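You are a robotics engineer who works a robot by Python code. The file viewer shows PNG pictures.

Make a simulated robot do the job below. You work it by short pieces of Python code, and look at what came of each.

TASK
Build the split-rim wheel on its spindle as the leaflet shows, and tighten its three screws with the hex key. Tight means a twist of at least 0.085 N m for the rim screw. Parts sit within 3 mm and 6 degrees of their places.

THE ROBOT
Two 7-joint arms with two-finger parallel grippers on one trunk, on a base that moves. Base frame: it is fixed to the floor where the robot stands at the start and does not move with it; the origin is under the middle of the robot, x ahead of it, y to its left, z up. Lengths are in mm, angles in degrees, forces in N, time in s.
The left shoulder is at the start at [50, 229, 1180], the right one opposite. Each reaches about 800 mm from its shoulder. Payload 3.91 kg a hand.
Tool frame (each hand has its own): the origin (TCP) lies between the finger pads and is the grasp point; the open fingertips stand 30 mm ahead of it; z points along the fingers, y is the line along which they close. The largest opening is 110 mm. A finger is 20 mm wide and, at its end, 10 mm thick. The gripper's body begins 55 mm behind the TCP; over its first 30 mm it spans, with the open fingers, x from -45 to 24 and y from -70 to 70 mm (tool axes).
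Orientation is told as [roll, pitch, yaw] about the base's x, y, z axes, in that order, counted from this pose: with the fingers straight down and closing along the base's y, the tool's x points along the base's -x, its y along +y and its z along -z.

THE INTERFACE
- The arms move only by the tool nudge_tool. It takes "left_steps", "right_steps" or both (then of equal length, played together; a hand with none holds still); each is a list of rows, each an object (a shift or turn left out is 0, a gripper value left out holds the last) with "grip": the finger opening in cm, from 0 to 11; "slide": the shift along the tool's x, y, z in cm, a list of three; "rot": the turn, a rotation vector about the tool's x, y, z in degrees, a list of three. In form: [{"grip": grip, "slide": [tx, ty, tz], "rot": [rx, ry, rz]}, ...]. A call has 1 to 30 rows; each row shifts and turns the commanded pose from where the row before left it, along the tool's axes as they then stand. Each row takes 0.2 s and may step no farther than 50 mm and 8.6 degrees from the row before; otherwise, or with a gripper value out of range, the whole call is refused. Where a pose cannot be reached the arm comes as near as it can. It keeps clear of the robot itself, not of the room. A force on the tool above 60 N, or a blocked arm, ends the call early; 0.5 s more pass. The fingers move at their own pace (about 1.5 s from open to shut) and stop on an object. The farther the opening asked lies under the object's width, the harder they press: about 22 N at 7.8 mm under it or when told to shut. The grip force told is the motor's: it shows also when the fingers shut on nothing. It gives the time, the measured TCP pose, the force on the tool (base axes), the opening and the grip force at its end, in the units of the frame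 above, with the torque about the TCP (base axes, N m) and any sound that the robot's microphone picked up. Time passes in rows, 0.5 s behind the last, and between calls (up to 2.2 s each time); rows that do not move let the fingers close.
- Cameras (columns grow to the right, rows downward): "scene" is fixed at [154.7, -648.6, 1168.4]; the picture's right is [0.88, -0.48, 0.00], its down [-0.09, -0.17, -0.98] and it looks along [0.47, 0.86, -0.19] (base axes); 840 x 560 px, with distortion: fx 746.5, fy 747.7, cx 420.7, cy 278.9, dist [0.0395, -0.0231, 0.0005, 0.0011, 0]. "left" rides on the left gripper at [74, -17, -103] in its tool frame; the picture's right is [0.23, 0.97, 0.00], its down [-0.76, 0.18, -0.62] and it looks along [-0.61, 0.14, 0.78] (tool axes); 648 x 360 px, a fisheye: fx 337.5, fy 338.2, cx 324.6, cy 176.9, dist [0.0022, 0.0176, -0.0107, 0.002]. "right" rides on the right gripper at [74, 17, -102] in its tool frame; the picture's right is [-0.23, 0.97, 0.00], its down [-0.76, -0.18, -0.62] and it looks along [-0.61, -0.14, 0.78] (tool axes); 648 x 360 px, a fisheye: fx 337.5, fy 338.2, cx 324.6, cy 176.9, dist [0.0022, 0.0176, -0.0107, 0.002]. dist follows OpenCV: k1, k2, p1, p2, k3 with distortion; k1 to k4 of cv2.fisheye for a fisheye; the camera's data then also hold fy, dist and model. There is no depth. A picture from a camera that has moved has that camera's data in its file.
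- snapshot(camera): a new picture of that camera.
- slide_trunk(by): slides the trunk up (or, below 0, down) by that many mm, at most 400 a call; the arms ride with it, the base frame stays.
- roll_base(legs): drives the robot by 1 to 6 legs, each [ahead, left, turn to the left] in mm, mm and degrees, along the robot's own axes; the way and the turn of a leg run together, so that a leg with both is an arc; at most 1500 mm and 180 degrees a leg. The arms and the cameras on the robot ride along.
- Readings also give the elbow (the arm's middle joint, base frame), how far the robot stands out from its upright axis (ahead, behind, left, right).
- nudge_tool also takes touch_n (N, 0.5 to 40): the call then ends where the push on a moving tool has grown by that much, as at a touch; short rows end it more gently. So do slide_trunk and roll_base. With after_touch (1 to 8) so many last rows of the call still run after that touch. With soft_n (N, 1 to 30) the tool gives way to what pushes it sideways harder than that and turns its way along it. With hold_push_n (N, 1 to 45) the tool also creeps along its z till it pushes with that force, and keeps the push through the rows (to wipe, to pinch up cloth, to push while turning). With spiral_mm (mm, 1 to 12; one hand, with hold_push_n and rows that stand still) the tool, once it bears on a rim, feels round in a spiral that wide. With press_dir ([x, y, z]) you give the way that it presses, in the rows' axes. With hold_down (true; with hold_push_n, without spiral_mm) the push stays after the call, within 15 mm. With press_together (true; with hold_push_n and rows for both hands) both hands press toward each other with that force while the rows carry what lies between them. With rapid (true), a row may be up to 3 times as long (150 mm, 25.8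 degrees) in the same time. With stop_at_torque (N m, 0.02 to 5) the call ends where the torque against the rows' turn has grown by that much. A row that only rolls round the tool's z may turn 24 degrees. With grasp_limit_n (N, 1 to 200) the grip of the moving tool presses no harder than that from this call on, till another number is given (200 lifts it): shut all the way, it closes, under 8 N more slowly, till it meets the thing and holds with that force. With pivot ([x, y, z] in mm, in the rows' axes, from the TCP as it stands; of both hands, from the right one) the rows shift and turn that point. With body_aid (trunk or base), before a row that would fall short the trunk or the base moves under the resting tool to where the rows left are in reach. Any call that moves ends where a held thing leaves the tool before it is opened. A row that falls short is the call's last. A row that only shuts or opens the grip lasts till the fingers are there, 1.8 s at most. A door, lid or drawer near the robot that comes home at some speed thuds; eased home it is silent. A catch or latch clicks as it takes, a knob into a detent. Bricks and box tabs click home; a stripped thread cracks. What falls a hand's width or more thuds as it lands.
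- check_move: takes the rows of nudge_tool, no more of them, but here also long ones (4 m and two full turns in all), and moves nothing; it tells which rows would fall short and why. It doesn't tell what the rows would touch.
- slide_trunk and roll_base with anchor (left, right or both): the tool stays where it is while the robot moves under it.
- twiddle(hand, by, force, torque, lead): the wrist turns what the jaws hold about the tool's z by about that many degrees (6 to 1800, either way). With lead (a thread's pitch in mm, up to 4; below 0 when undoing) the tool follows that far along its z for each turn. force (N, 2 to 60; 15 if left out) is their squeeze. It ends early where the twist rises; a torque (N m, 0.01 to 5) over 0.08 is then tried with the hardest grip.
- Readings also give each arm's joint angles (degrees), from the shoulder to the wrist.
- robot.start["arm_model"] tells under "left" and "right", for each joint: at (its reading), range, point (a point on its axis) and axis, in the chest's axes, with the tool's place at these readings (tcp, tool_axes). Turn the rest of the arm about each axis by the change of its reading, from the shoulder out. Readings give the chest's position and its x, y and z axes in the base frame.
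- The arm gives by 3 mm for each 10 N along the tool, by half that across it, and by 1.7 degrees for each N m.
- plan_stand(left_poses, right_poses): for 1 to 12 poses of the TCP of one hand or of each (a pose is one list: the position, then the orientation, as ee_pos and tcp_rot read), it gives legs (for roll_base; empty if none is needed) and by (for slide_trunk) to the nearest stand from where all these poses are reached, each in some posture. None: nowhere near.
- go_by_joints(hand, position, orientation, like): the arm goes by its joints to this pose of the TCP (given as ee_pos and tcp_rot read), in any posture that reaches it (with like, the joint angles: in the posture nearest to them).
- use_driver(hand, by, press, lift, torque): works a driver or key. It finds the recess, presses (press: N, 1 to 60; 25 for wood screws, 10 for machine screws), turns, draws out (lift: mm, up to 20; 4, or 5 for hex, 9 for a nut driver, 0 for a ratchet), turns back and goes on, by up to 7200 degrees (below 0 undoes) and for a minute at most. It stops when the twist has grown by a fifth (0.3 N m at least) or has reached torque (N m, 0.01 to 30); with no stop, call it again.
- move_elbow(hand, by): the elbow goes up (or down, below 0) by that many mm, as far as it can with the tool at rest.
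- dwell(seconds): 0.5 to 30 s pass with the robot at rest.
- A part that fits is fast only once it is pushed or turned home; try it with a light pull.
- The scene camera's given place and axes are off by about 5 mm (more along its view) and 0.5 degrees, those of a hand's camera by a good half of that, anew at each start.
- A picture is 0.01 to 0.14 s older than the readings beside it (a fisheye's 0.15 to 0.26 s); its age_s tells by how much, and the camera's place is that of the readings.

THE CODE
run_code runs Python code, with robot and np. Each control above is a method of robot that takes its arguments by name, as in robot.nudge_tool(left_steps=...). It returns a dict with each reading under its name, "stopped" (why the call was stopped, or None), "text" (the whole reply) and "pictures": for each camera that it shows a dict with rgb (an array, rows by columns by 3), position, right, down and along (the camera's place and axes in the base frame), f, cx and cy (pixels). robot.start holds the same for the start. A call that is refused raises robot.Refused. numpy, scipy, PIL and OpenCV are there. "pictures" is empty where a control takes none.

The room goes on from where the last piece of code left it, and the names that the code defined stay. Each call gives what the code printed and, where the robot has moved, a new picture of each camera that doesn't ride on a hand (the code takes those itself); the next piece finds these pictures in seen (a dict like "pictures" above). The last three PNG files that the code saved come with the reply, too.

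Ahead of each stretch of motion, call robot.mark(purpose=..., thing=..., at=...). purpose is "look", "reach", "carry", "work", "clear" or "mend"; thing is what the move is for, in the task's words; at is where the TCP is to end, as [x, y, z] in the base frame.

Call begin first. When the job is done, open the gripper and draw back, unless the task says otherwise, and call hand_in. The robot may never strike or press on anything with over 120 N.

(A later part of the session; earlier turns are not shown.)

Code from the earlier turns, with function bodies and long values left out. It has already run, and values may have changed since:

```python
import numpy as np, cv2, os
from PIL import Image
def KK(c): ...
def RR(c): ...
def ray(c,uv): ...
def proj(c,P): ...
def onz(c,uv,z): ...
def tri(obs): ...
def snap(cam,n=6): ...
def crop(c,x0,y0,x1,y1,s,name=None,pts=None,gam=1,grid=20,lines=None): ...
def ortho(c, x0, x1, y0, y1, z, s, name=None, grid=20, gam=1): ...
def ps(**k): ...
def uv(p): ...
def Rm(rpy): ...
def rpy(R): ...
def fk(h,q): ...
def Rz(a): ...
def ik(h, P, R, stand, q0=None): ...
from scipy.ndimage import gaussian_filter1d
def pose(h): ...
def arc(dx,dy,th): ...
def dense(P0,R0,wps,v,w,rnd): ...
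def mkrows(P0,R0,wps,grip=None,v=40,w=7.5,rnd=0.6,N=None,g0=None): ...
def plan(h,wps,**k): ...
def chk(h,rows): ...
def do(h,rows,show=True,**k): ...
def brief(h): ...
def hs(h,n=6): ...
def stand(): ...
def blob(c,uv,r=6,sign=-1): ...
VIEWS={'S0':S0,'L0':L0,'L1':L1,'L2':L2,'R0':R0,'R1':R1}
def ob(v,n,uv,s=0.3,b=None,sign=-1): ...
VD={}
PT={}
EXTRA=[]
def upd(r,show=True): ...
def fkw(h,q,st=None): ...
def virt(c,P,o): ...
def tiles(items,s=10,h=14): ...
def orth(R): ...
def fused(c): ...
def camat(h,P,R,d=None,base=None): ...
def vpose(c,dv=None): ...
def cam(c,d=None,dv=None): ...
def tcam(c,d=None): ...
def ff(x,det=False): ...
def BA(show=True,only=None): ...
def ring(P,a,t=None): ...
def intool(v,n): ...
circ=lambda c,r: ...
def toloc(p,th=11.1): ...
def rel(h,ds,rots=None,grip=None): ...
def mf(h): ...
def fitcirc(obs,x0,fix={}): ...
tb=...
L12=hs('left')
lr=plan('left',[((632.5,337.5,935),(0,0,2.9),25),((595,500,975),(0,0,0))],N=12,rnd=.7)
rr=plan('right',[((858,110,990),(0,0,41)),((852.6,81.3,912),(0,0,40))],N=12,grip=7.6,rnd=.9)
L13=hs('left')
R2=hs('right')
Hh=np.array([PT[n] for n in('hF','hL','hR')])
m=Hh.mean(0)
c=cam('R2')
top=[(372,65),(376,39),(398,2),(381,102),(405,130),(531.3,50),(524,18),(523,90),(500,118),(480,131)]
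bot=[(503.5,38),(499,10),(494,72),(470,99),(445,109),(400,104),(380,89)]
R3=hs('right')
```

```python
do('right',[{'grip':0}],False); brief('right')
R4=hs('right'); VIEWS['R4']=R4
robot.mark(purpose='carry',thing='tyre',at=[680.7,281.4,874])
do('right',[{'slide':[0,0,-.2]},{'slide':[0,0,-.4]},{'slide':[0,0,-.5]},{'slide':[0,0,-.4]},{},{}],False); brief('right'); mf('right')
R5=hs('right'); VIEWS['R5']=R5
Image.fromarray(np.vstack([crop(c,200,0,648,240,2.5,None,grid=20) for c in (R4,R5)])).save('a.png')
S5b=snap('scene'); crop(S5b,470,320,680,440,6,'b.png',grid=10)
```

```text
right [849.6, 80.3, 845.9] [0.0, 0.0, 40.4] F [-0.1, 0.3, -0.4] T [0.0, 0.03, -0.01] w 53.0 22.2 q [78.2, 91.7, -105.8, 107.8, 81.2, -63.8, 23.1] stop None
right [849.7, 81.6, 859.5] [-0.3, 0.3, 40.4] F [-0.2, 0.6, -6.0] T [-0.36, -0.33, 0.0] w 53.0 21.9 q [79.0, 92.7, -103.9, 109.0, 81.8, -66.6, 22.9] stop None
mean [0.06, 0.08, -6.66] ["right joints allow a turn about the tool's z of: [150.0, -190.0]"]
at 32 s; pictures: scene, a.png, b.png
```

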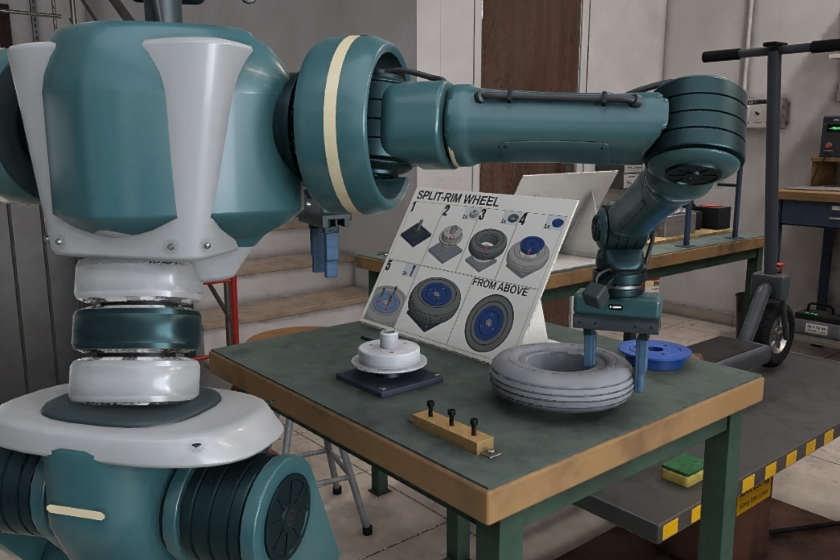

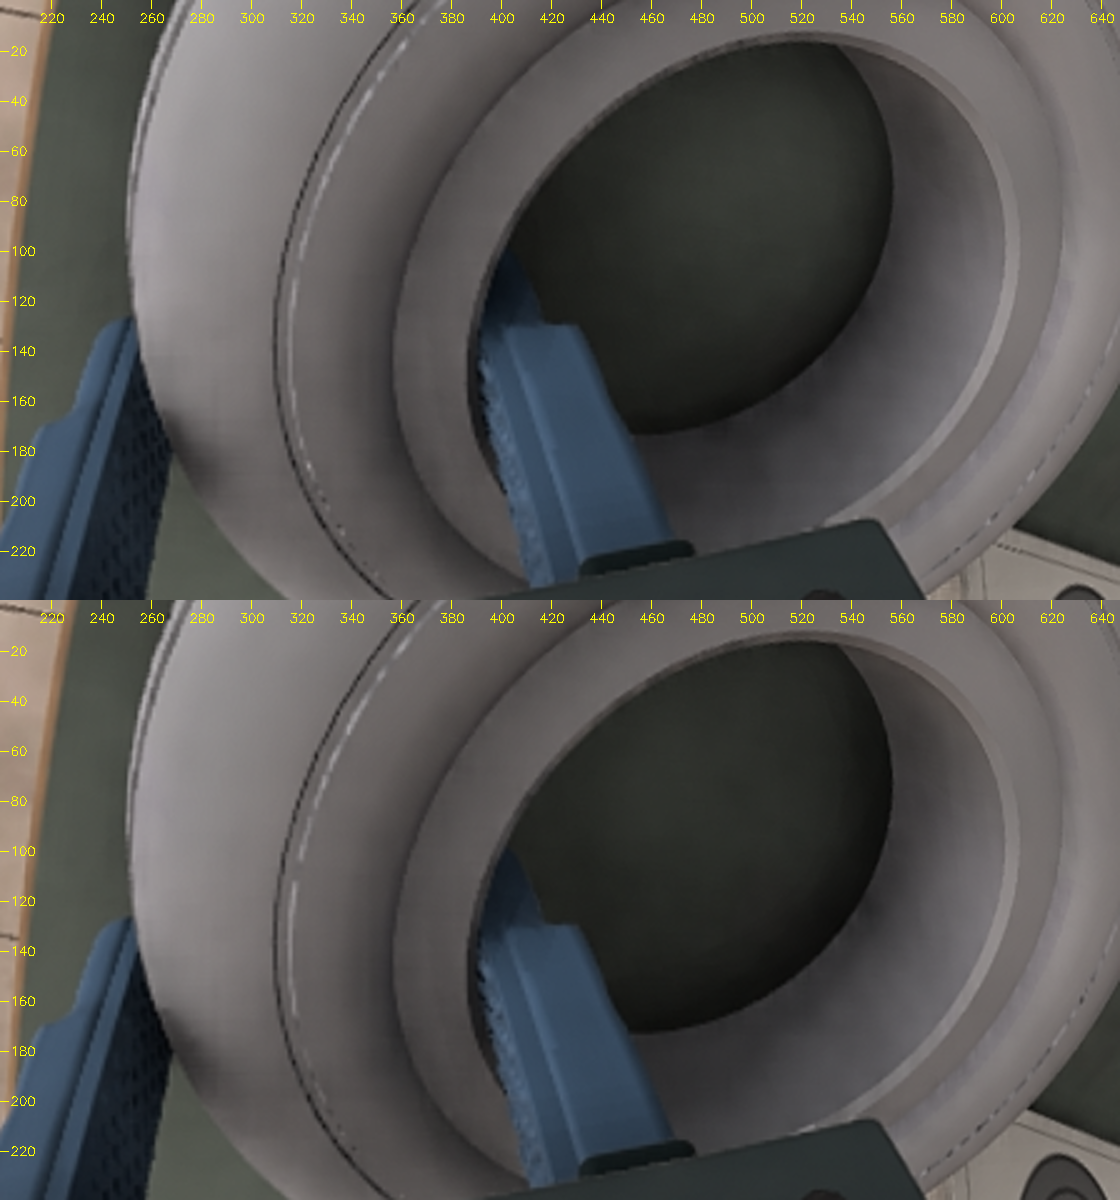

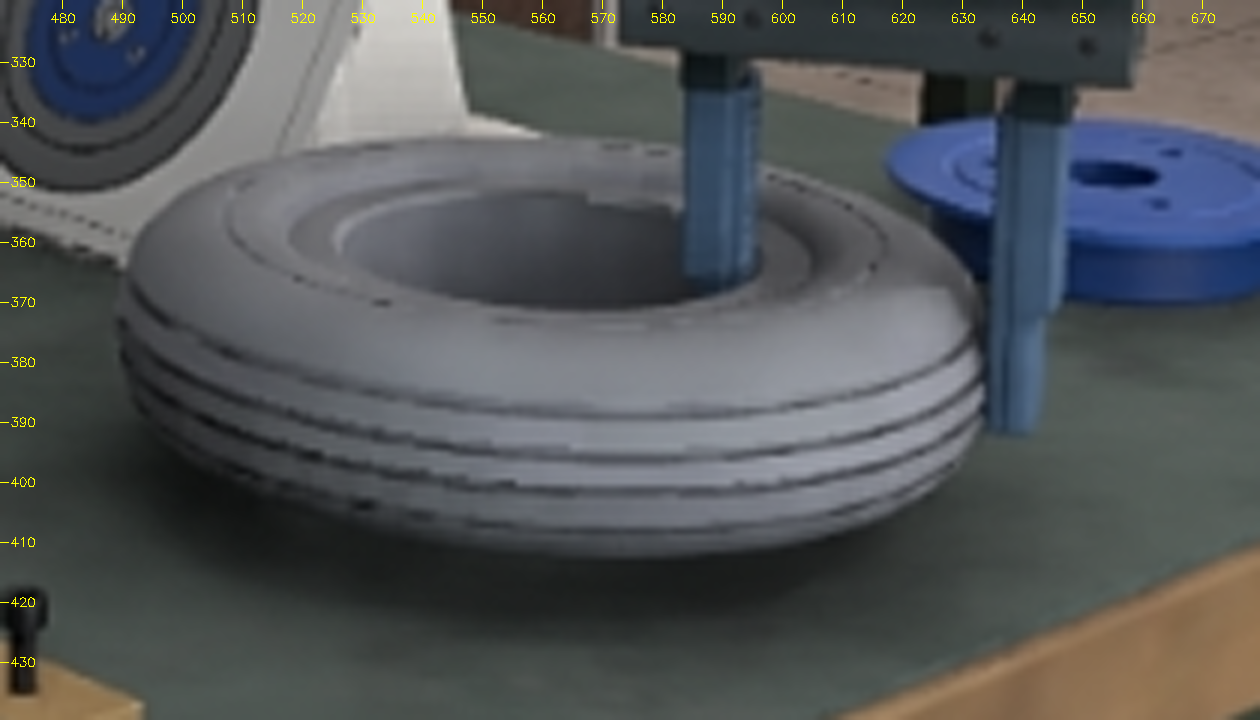

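```python
SP=np.array([633.5,337.7,0])
def edge_fit(c,cen,r,R=np.eye(3),ang=(0,360),n=60,win=5,sign=0):
    # subpixel edge points near a projected circle
    g=cv2.GaussianBlur(c['rgb'].astype(np.float32).mean(2),(0,0),.7); out=[]
    for a in np.radians(np.linspace(*ang,n)):
        d=R@np.array([np.cos(a),np.sin(a),0]); tg=R@np.array([-np.sin(a),np.cos(a),0])
        p,p2,p3=proj(c,[cen+r*d,cen+r*d+tg*.5,cen+(r+.5)*d]); t_=(p2-p)/np.linalg.norm(p2-p); nn=np.array([t_[1],-t_[0]]); nn*=np.sign(nn@(p3-p))
        s_=np.arange(-win,win+.01,.25); q=(p+s_[:,None]*nn).astype(np.float32)
        if q.min()<1 or q[:,0].max()>g.shape[1]-2 or q[:,1].max()>g.shape[0]-2: continue
        v=cv2.remap(g,q[None,:,0],q[None,:,1],cv2.INTER_CUBIC)[0]; dv=gaussian_filter1d(v,1.5,order=1); dv=np.abs(dv) if sign==0 else dv*sign
        i=np.argmax(dv)
        if 0<i<len(s_)-1: out.append(q[i])
    return np.array(out)
tc=tcam(R5)
tp=[(400.5,100),(391.5,130),(392,165),(420,63),(450,37),(490,19),(525,15.5),(560,24),(585,48),(599,80),(601,105),(594,140),(575,172),(548,196)]
tp=edge_fit(tc,np.array([0,73.5,4.5]),47.7,ang=(-75,140),win=5,sign=1)
for z in (3,4,5,6): print(fitcirc([(tc,tp)],dict(x=0.1,y=73,r=47),dict(z=z))[0])
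crop(R5,360,0,648,230,5,'a.png',grid=20,pts=tp)
rows=plan('right',[((848,83,900),(.3,-.3,40),18),((748,165,938),(.4,-.4,40)),((680.7,281.4,936),(.4,-.4,40))],v=30,rnd=1.0)
chk('right',rows);
```

```text
{'x': -0.69, 'y': 72.36, 'r': 47.71, 'z': 3.0}
{'x': -1.44, 'y': 72.9, 'r': 48.19, 'z': 4.0}
{'x': -2.19, 'y': 73.44, 'r': 48.66, 'z': 5.0}
{'x': -2.94, 'y': 73.98, 'r': 49.13, 'z': 6.0}
16 rows: every row is in reach
at 32 s; pictures: scene, a.png
```

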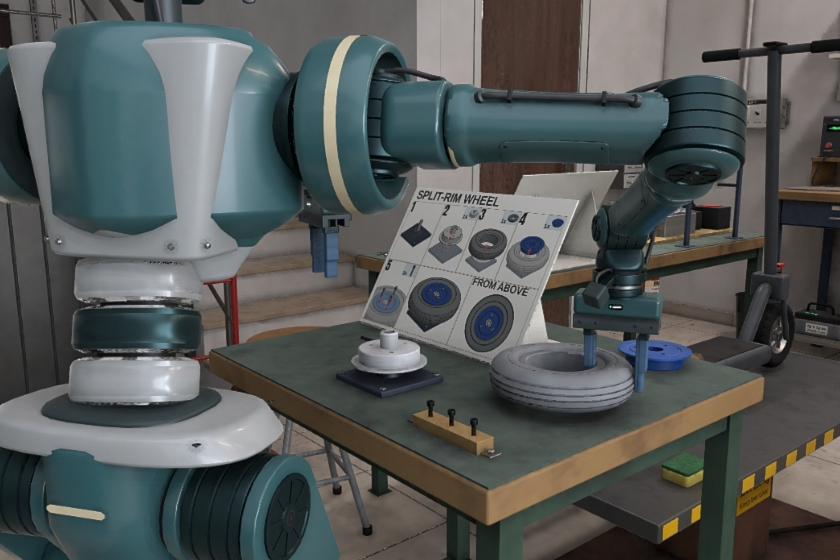

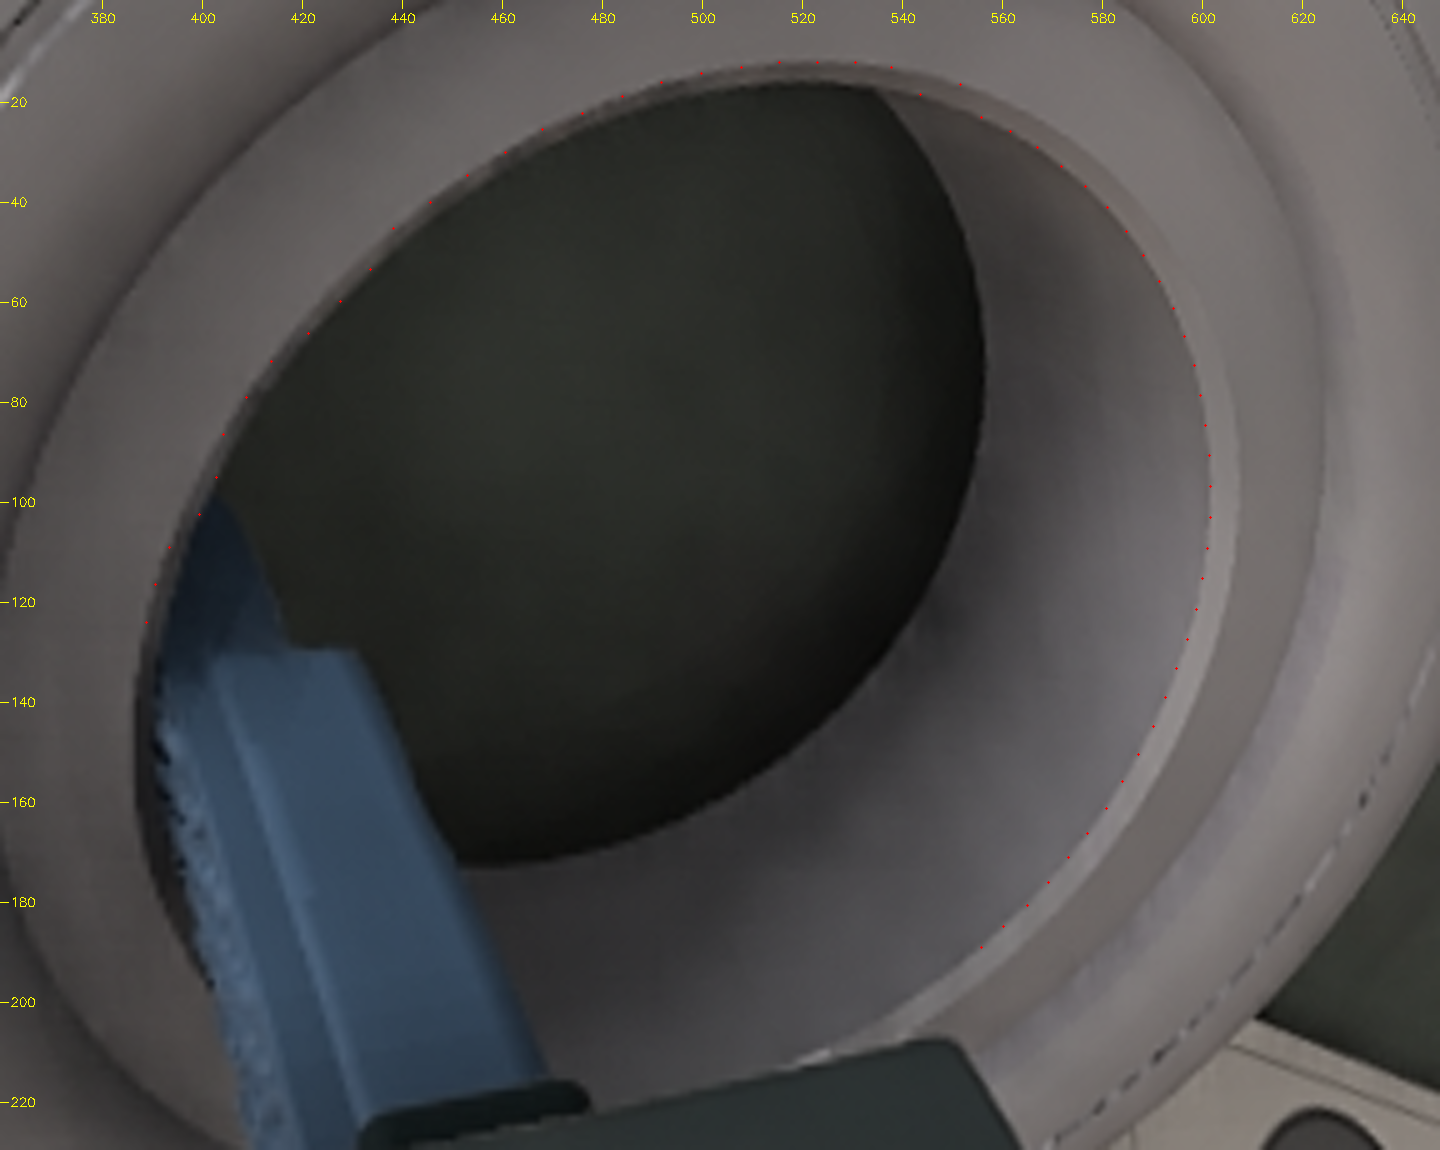

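```python
Rw=Rm((.3,-.3,40)); tgt=SP-Rw@np.array([-.8,73,0]); print(tgt)
rows=plan('right',[((848,83,900),Rw,18),((748,165,938),Rw),((tgt[0],tgt[1],938),Rw),((tgt[0],tgt[1],901),Rw,15)],v=30,rnd=0.9)
do('right',rows,False); brief('right')
R6=hs('right'); VIEWS['R6']=R6; L14=hs('left'); VIEWS['L14']=L14
crop(R6,360,0,648,230,5,'a.png',grid=20,pts=proj(cam('R6'),np.r_[[PT[n] for n in('sp','hL','hR','hF')],circ((633.5,337.7,849),47)]),gam=.8)
crop(L14,0,0,260,200,5,'b.png',grid=20,gam=.8)
```

```text
[ 6.79811558e+02  2.81266586e+02 -3.86408891e-01]
right [681.3, 281.6, 901.8] [0.6, -0.4, 39.8] F [1.1, -0.4, -8.0] T [-0.34, -0.29, -0.02] w 53.0 21.4 q [86.3, 59.2, -103.6, 128.1, 77.7, -77.4, 75.9] stop None
at 36 s; pictures: scene, a.png, b.png
```

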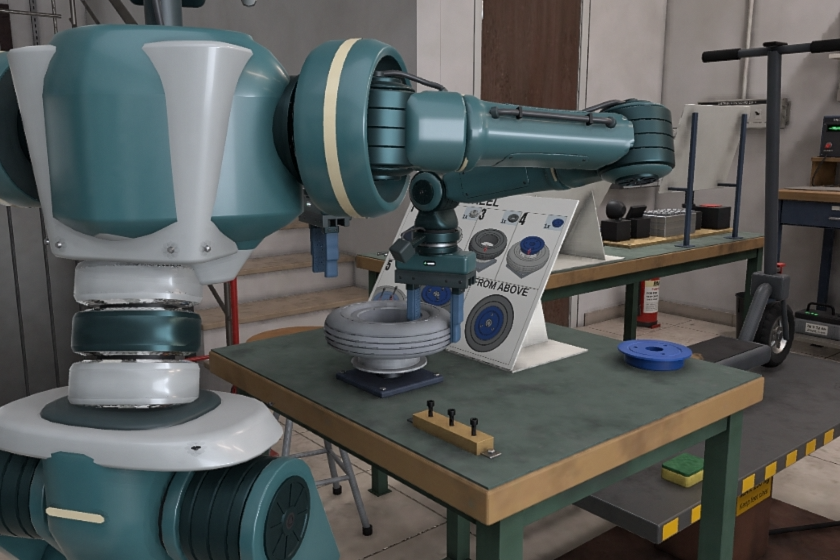

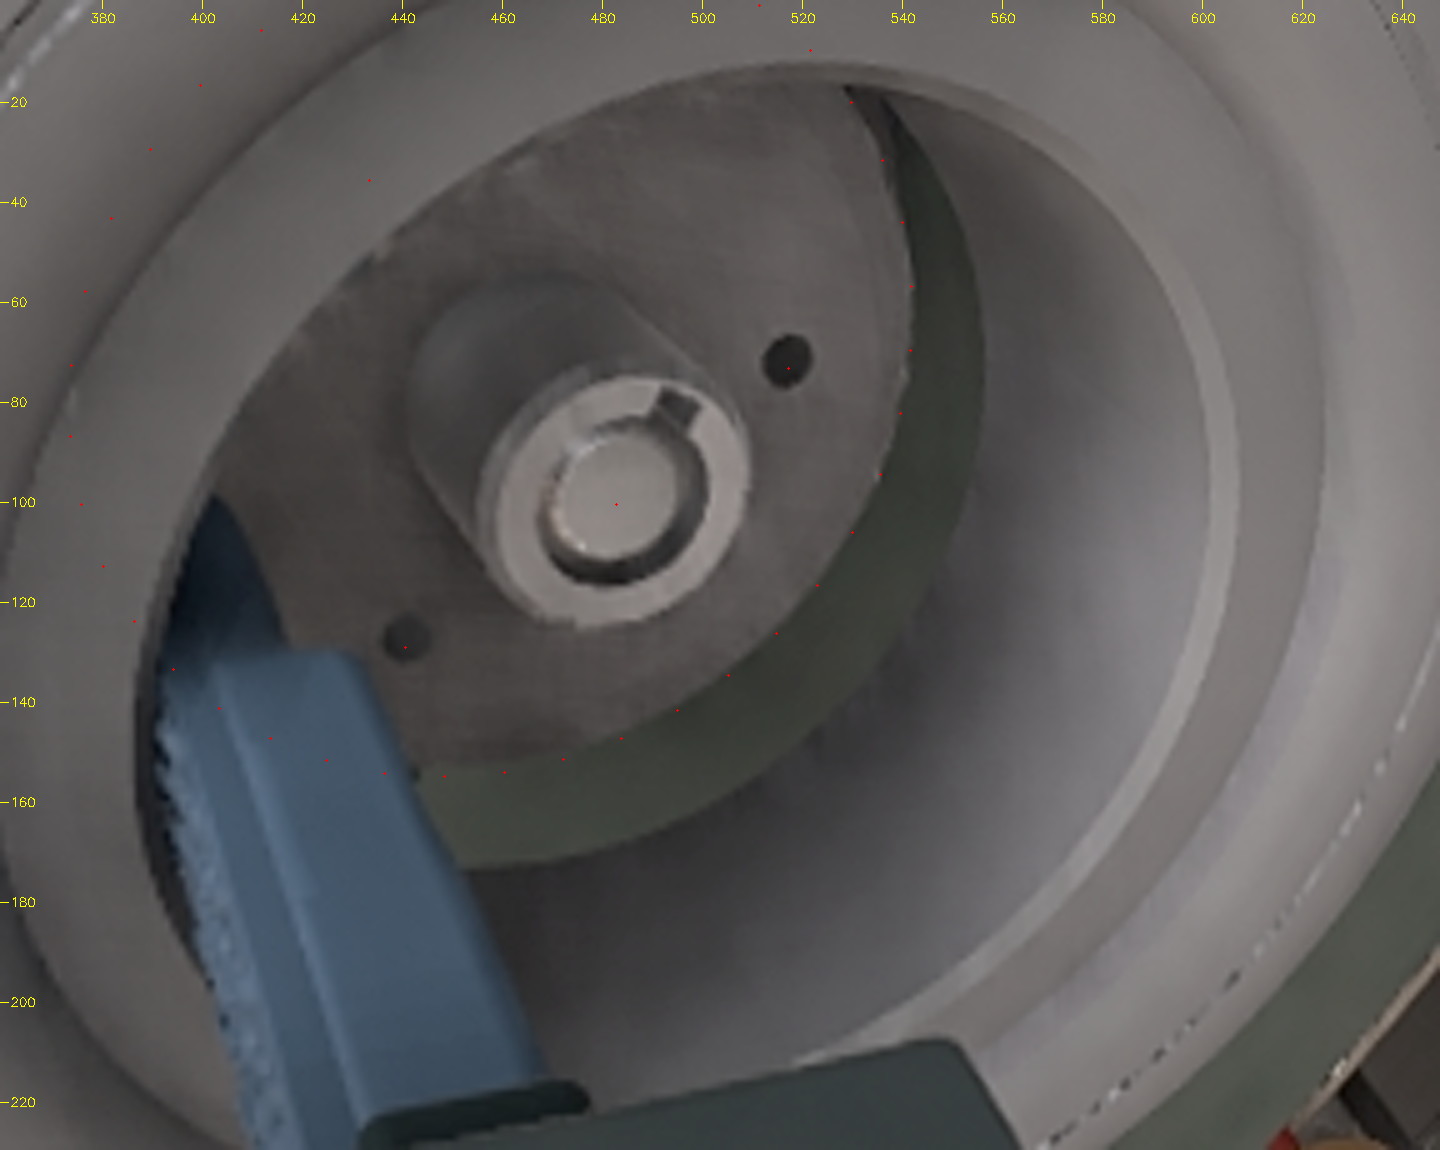

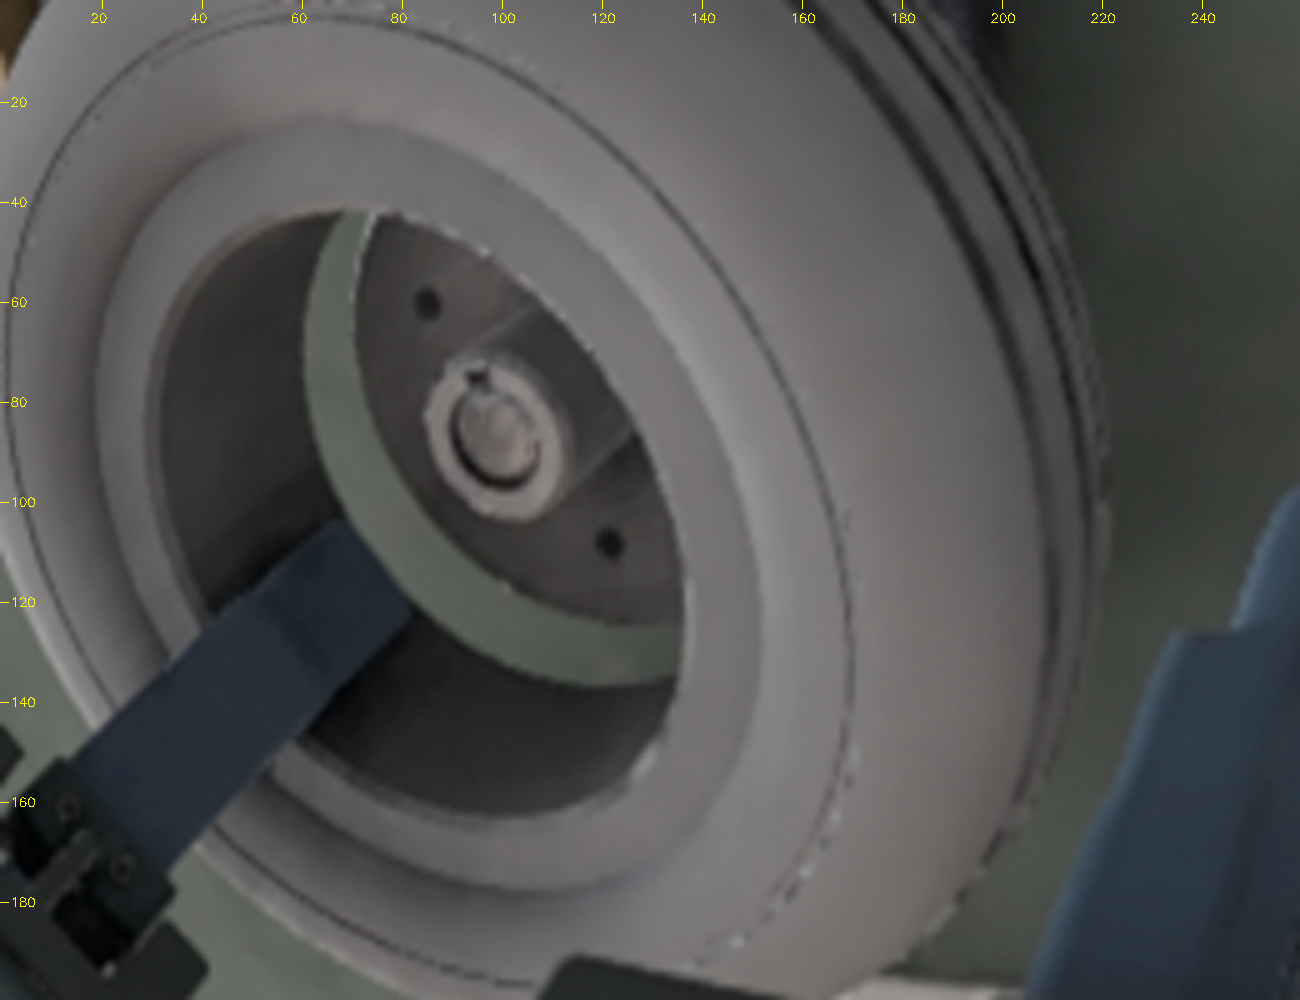

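```python
ob('R6','hL',(517,71.7),b=7); ob('R6','hF',(440.7,127),.5); ob('R6','sp',(482.7,98.5),.5)
BA(only=('sp',))
cR=cam('R6'); cL=cam('L14',dv=VD['L13']); cL=dict(cam('L13')); cL['rgb']=L14['rgb']
print(blob(L13,(85.6,60.2),4),blob(L14,(85,60.2),4),blob(L13,(122,108),4),blob(L14,(121.5,108),4))
d=np.array(blob(L13,(122,108),4))-blob(L14,(121.5,108),4)
bR=[(556.7,73),(552,45),(541,24),(549,108),(530,138),(500,161),(470,172),(455,173)]
bL=np.array([(60.3,70),(62,55),(67,43),(62,88),(70,107),(85,124),(102,134),(120,137.3),(133,135)])+d
tR=[(601.5,100),(597,68),(580,39),(555,22),(520,15.5),(480,21.5),(440,45),(410,82),(393,125),(392,165),(592,143),(570,176),(545,197)]
tL=np.array([(31.5,85),(35,62),(48,46),(68,41.3),(95,50.5),(120,72),(134,100),(136,125),(126,152),(100,162.7),(70,154),(40,120)])+d
print('bottom',fitcirc([(cR,bR),(cL,bL)],dict(x=633,y=337,z=860,r=47.7)))
print('top',fitcirc([(cR,tR),(cL,tL)],dict(x=633,y=337,z=897,r=47.7)))
print(PT['sp'],vpose('R6')[0],rpy(vpose('R6')[1]))
```

```text
left [ 2.19 -1.09 -2.72 -0.02  0.07 -0.07] [0.56 0.32 0.9  0.09 0.12 0.09]
right [ 1.69 -0.1   3.82 -0.03 -0.32 -0.  ] [0.64 0.47 0.89 0.14 0.18 0.12]
scene [-3.18  1.75 -9.52 -0.01  0.23  0.1 ] [2.37 2.75 2.82 0.13 0.1  0.15]
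sp [633.4 337.6 872.7] [0.6 0.4 1. ]
{} cost 41.3 [ 9.64  0.4  -0.05]
{'L0': [-0.1, 0.4, -0.4], 'L1': [0.1, 0.6, 0.1], 'L2': [-1.1, -0.2, -0.0], 'L3': [0.6, -0.1, 0.2], 'L5': [-0.6, -0.2, -0.0], 'L6': [0.5, 0.0, 1.6], 'R0': [0.3, 0.0, 0.2], 'R1': [0.2, 0.2, -0.1], 'L7': [-0.3, -0.2, -0.2], 'L9': [-0.2, -0.3, -0.5], 'L10': [0.3, -0.5, -0.1], 'L11': [-0.0, -0.4, -0.3], 'L12': [-0.1, -0.2, -0.6], 'L13': [0.0, 0.9, 0.1], 'R6': [0.5, 0.1, 0.5]}
(np.float64(85.93), np.float64(60.61)) (np.float64(84.93), np.float64(60.43)) (np.float64(122.2), np.float64(108.14)) (np.float64(121.48), np.float64(108.24))
bottom ({'x': 635.66, 'y': 338.27, 'z': 863.85, 'r': 47.75}, array([ 0.3,  0.1,  0.1, -0. ,  0. , -0.4, -0.1, -0.7, -0.9, -0.5, -0.1,
        0. ,  0.6,  0.6,  0.6,  0.3,  0. ]))
top ({'x': 635.51, 'y': 338.15, 'z': 900.85, 'r': 47.44}, array([-0.2, -0.5, -0.5, -0.9, -1.1,  1.1,  1.6, -0. , -0.7, -0. ,  1.2,
        1.1,  0. , -0.7,  1. ,  1.8,  0.5, -0.7,  0.7,  0.6, -0.7, -0.4,
       -0.2,  0.4, -0.4]))
[633.43383578 337.56259279 872.71417152] [681.69453065 281.92432413 902.55904455] [ 0.6257969  -0.42750775 39.84575625]
at 36 s; pictures: none, as the robot has not moved
```

```python
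do('right',rel('right',[(-1.2,-.1,-2),(-.7,0,-4),(0,0,-4),(0,0,-4),(0,0,-3),(0,0,-2),(0,0,-1.5),(0,0,0),(0,0,0)],rots=[(-.4,.3,0)]+[None]*8),False,touch_n=7); brief('right'); mf('right')
R7=hs('right'); VIEWS['R7']=R7; L15=hs('left')
crop(R7,360,0,648,230,4,'a.png',grid=20,gam=.8)
crop(L15,0,0,260,200,4,'b.png',grid=20,gam=.8)
```

```text
right [678.1, 281.6, 892.6] [0.7, 0.0, 39.9] F [-0.5, 1.5, -7.3] T [-0.36, -0.34, -0.02] w 53.0 22.1 q [84.7, 58.6, -104.1, 127.5, 76.3, -76.4, 76.2] stop stopped in row 5 (right hand): the force on the tool changed by as much as was asked; the commanded pose now lies on the row's line, as far along as the tool got
mean None ["right joints allow a turn about the tool's z of: [90.0, -250.0]"]
at 37 s; pictures: scene, a.png, b.png
```

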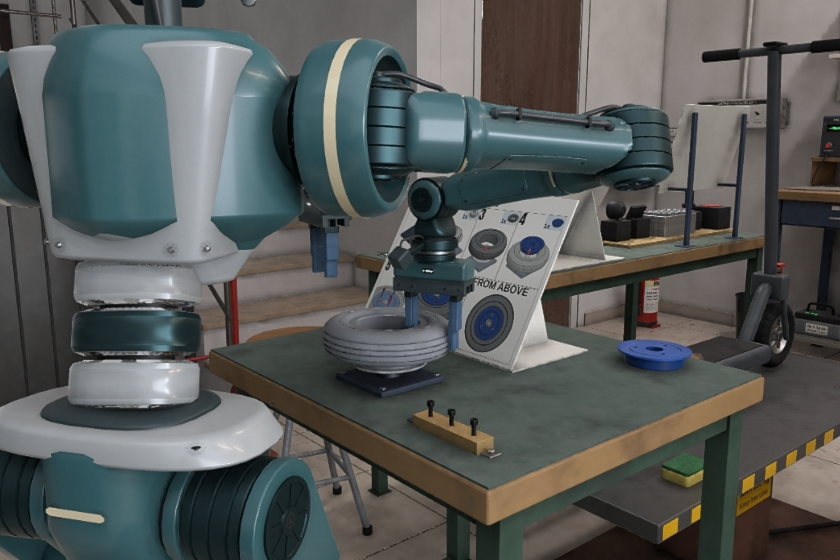

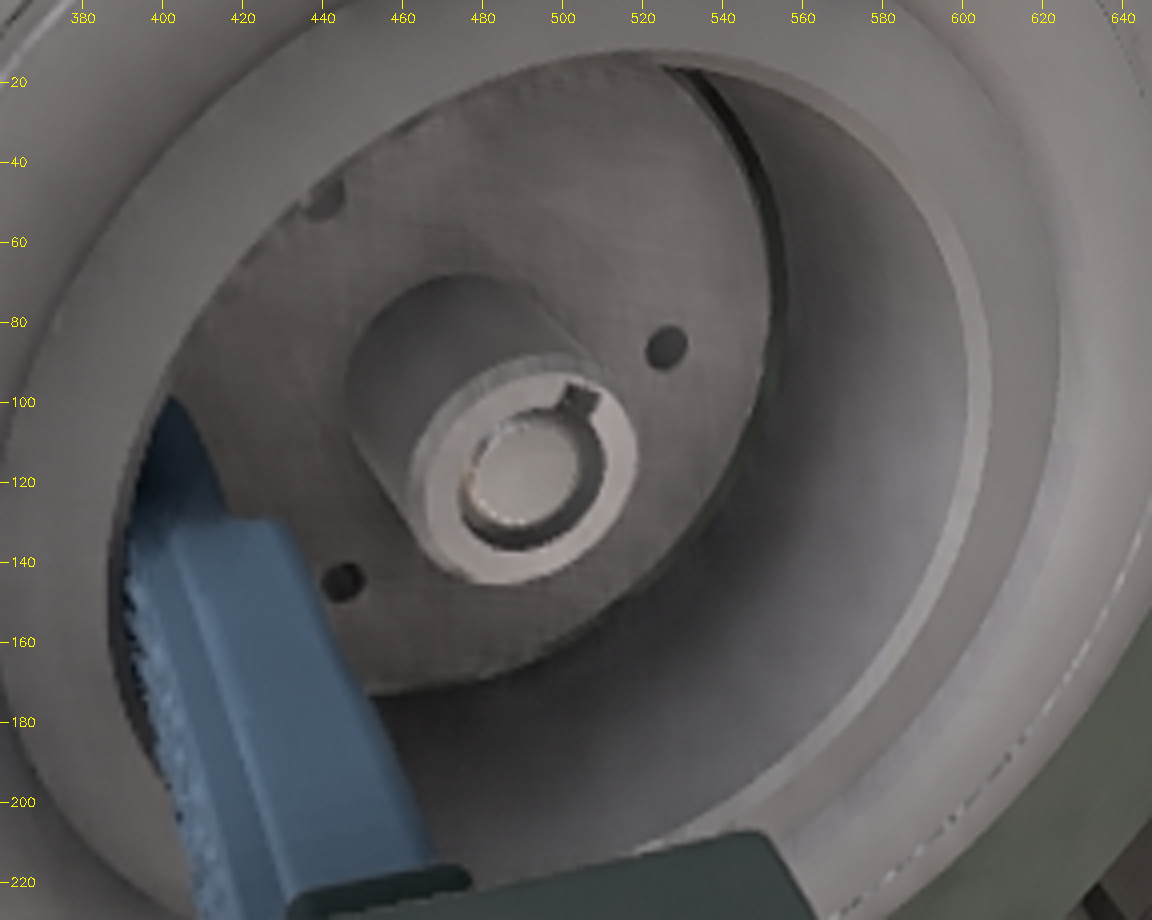

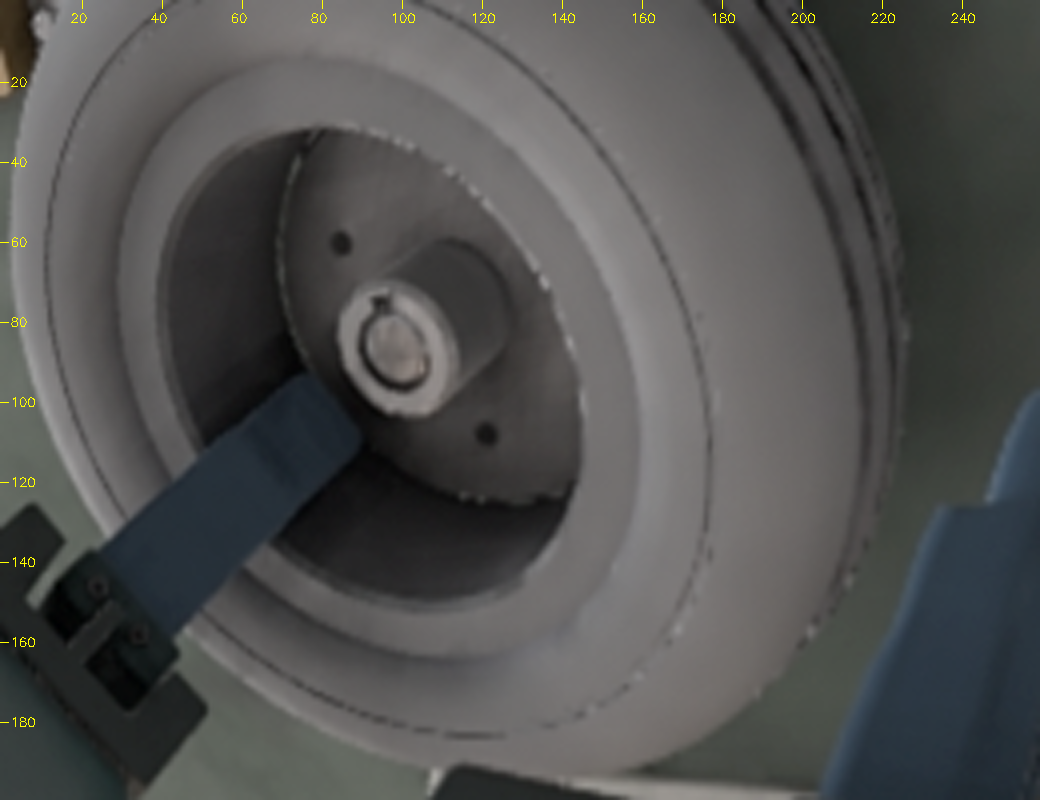

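```python
ob('R7','hL',(526.3,86.3),b=7); ob('R7','hF',(445.3,145),b=7); ob('R7','sp',(490.5,117.5),.5); ob('R7','hR',(440,49),1.)
BA(False)
cR=cam('R7')
bL2=np.array([(68.3,62),(70,47),(75,34),(70,78),(95,116),(110,123),(127,126),(138,124)])+d
tL2=np.array([(41,75),(45,53),(57,38),(78,31),(105,40),(129,60),(143,90),(144.5,113),(136,136),(108,150),(78,143),(50,110)])+d
print('bottom',fitcirc([(cR,bR),(cL,bL2)],dict(x=633,y=337,z=853,r=47.7)))
print('top',fitcirc([(cR,tR),(cL,tL2)],dict(x=633,y=337,z=890,r=47.7)))
dr=[(552.3,73),(548,45),(535,23),(546,105),(528,135),(500,160),(470,171.5),(455,173)]
print('drum',fitcirc([(cR,dr)],dict(x=633,y=337,r=47),dict(z=849)))
print(PT['sp'],vpose('R7')[0],rpy(vpose('R7')[1]))
```

```text
bottom ({'x': 632.23, 'y': 338.31, 'z': 851.15, 'r': 47.91}, array([ 0.2, -0.1, -0.1, -0. ,  0.1, -0.3,  0.3, -0.2, -0.6, -0.2,  0.5,
       -0.1,  0.8, -0.1,  0.1, -0.2]))
top ({'x': 632.73, 'y': 338.21, 'z': 888.45, 'r': 47.8}, array([ 0.2, -0.1, -0.2, -0.8, -1.2,  0.9,  1.5,  0. , -0.5,  0.3,  1.3,
        1. , -0.2, -0.8,  0.4,  0.6,  0.3, -1.3,  0.5,  0.4, -0.2, -0.6,
       -1. ,  0.5, -1.5]))
drum ({'x': 634.11, 'y': 337.66, 'r': 48.42, 'z': 849.0}, array([ 0.1,  0.5, -0.3, -0.2, -0.6,  0.6,  0.3, -0.3]))
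[633.32407841 337.65690966 873.08721508] [678.84777873 281.23035934 891.0304966 ] [ 7.22946298e-01 -1.67791063e-02  3.99217547e+01]
at 37 s; pictures: none, as the robot has not moved
```

```python
do('right',rel('right',[(1.1,-.5,0),(0,0,-1.5),(0,0,-2),(0,0,-2),(0,0,-2),(0,0,-2),(0,0,0),(0,0,0)]),False,touch_n=9); brief('right'); mf('right')
R8=hs('right'); L16=hs('left')
crop(R8,360,0,648,230,4,'a.png',grid=20,gam=.8)
crop(L16,0,0,260,200,4,'b.png',grid=20,gam=.8)
```

```text
right [679.4, 280.6, 882.7] [0.7, 0.1, 40.0] F [-0.8, 0.3, -2.6] T [-0.29, -0.24, 0.02] w 53.0 22.3 q [83.5, 58.5, -104.5, 126.7, 75.1, -75.4, 75.9] stop None
mean [1.05, 0.12, -3.05] ["right joints allow a turn about the tool's z of: [100.0, -250.0]"]
at 39 s; pictures: scene, a.png, b.png
```

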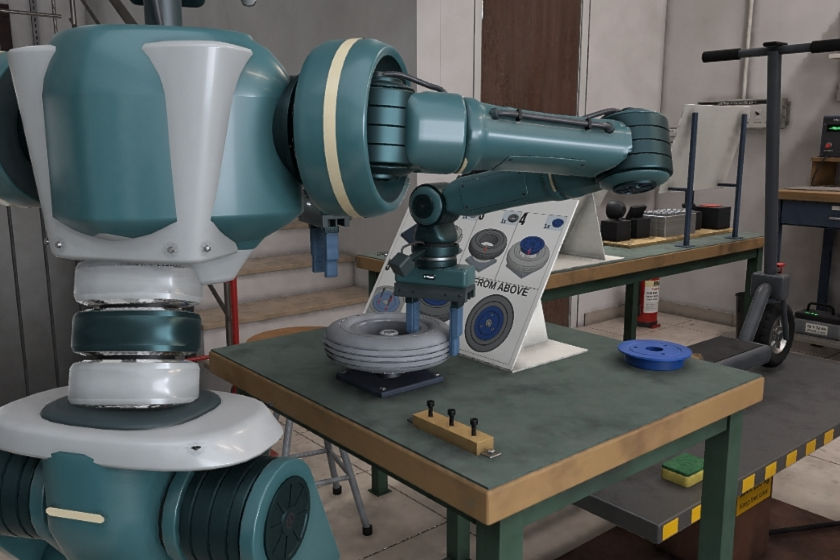

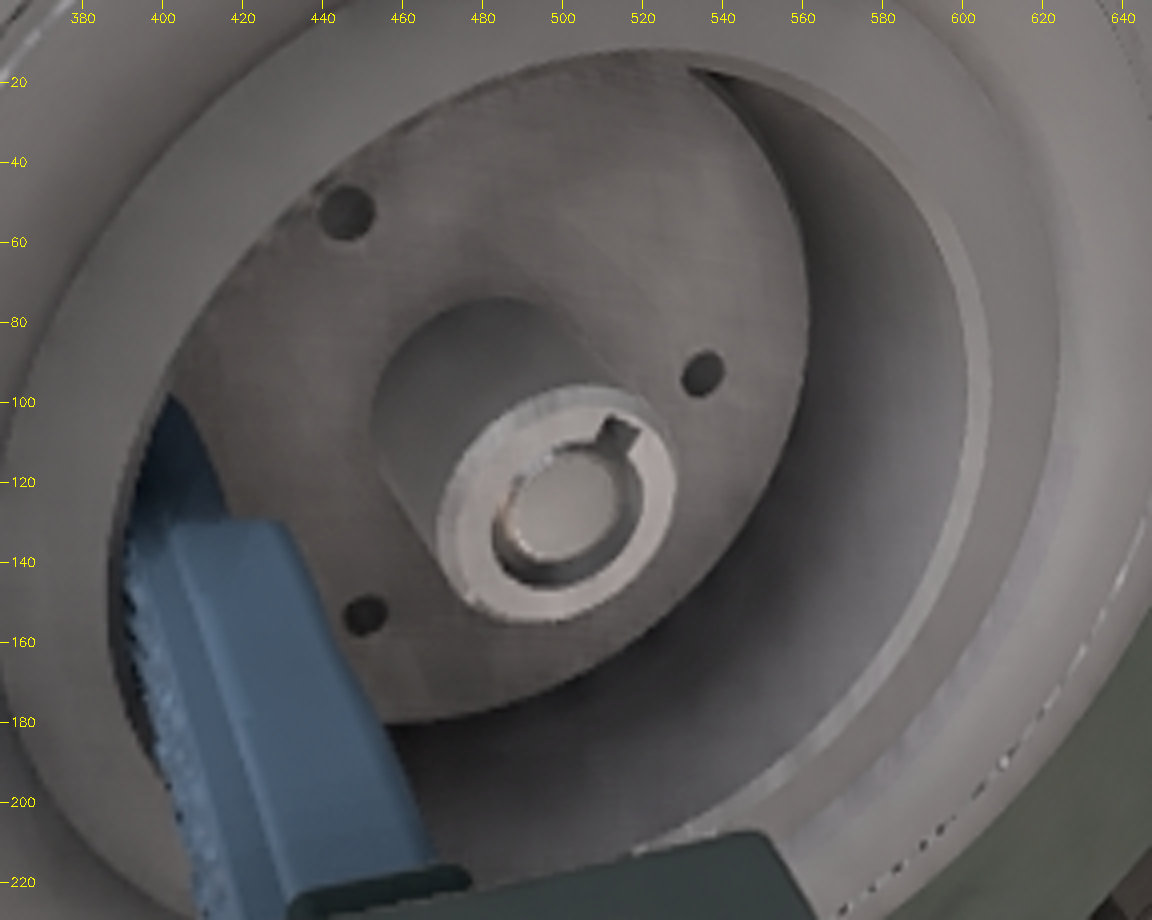

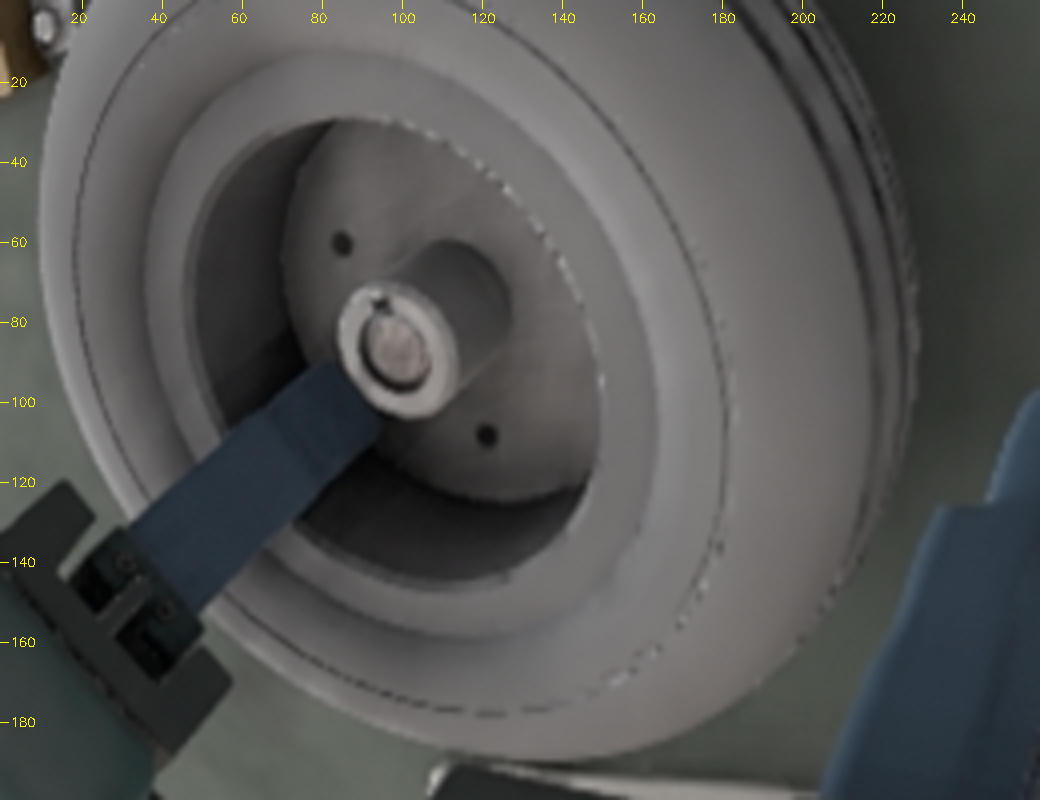

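```python
robot.mark(purpose='clear',thing='tyre',at=[679.4,280.6,940])
do('right',[{'slide':[0,0,-.1],'grip':6.8},{},{},{}],False); brief('right'); mf('right')
R9=hs('right'); VIEWS['R9']=R9; L17=hs('left')
crop(R9,360,0,648,230,4,'a.png',grid=20,gam=.8)
crop(L17,0,0,260,200,4,'b.png',grid=20,gam=.8)
S7=snap('scene'); crop(S7,310,290,480,410,7,'c.png',grid=10)
```

```text
right [679.4, 280.7, 883.0] [0.4, -0.2, 39.9] F [-0.6, -0.1, 3.2] T [0.05, 0.14, 0.04] w 68.0 0.6 q [83.5, 58.3, -104.5, 126.7, 74.9, -75.7, 76.2] stop None
mean [0.16, -0.06, 1.17] ["right joints allow a turn about the tool's z of: [100.0, -250.0]"]
at 41 s; pictures: scene, a.png, b.png, c.png
```

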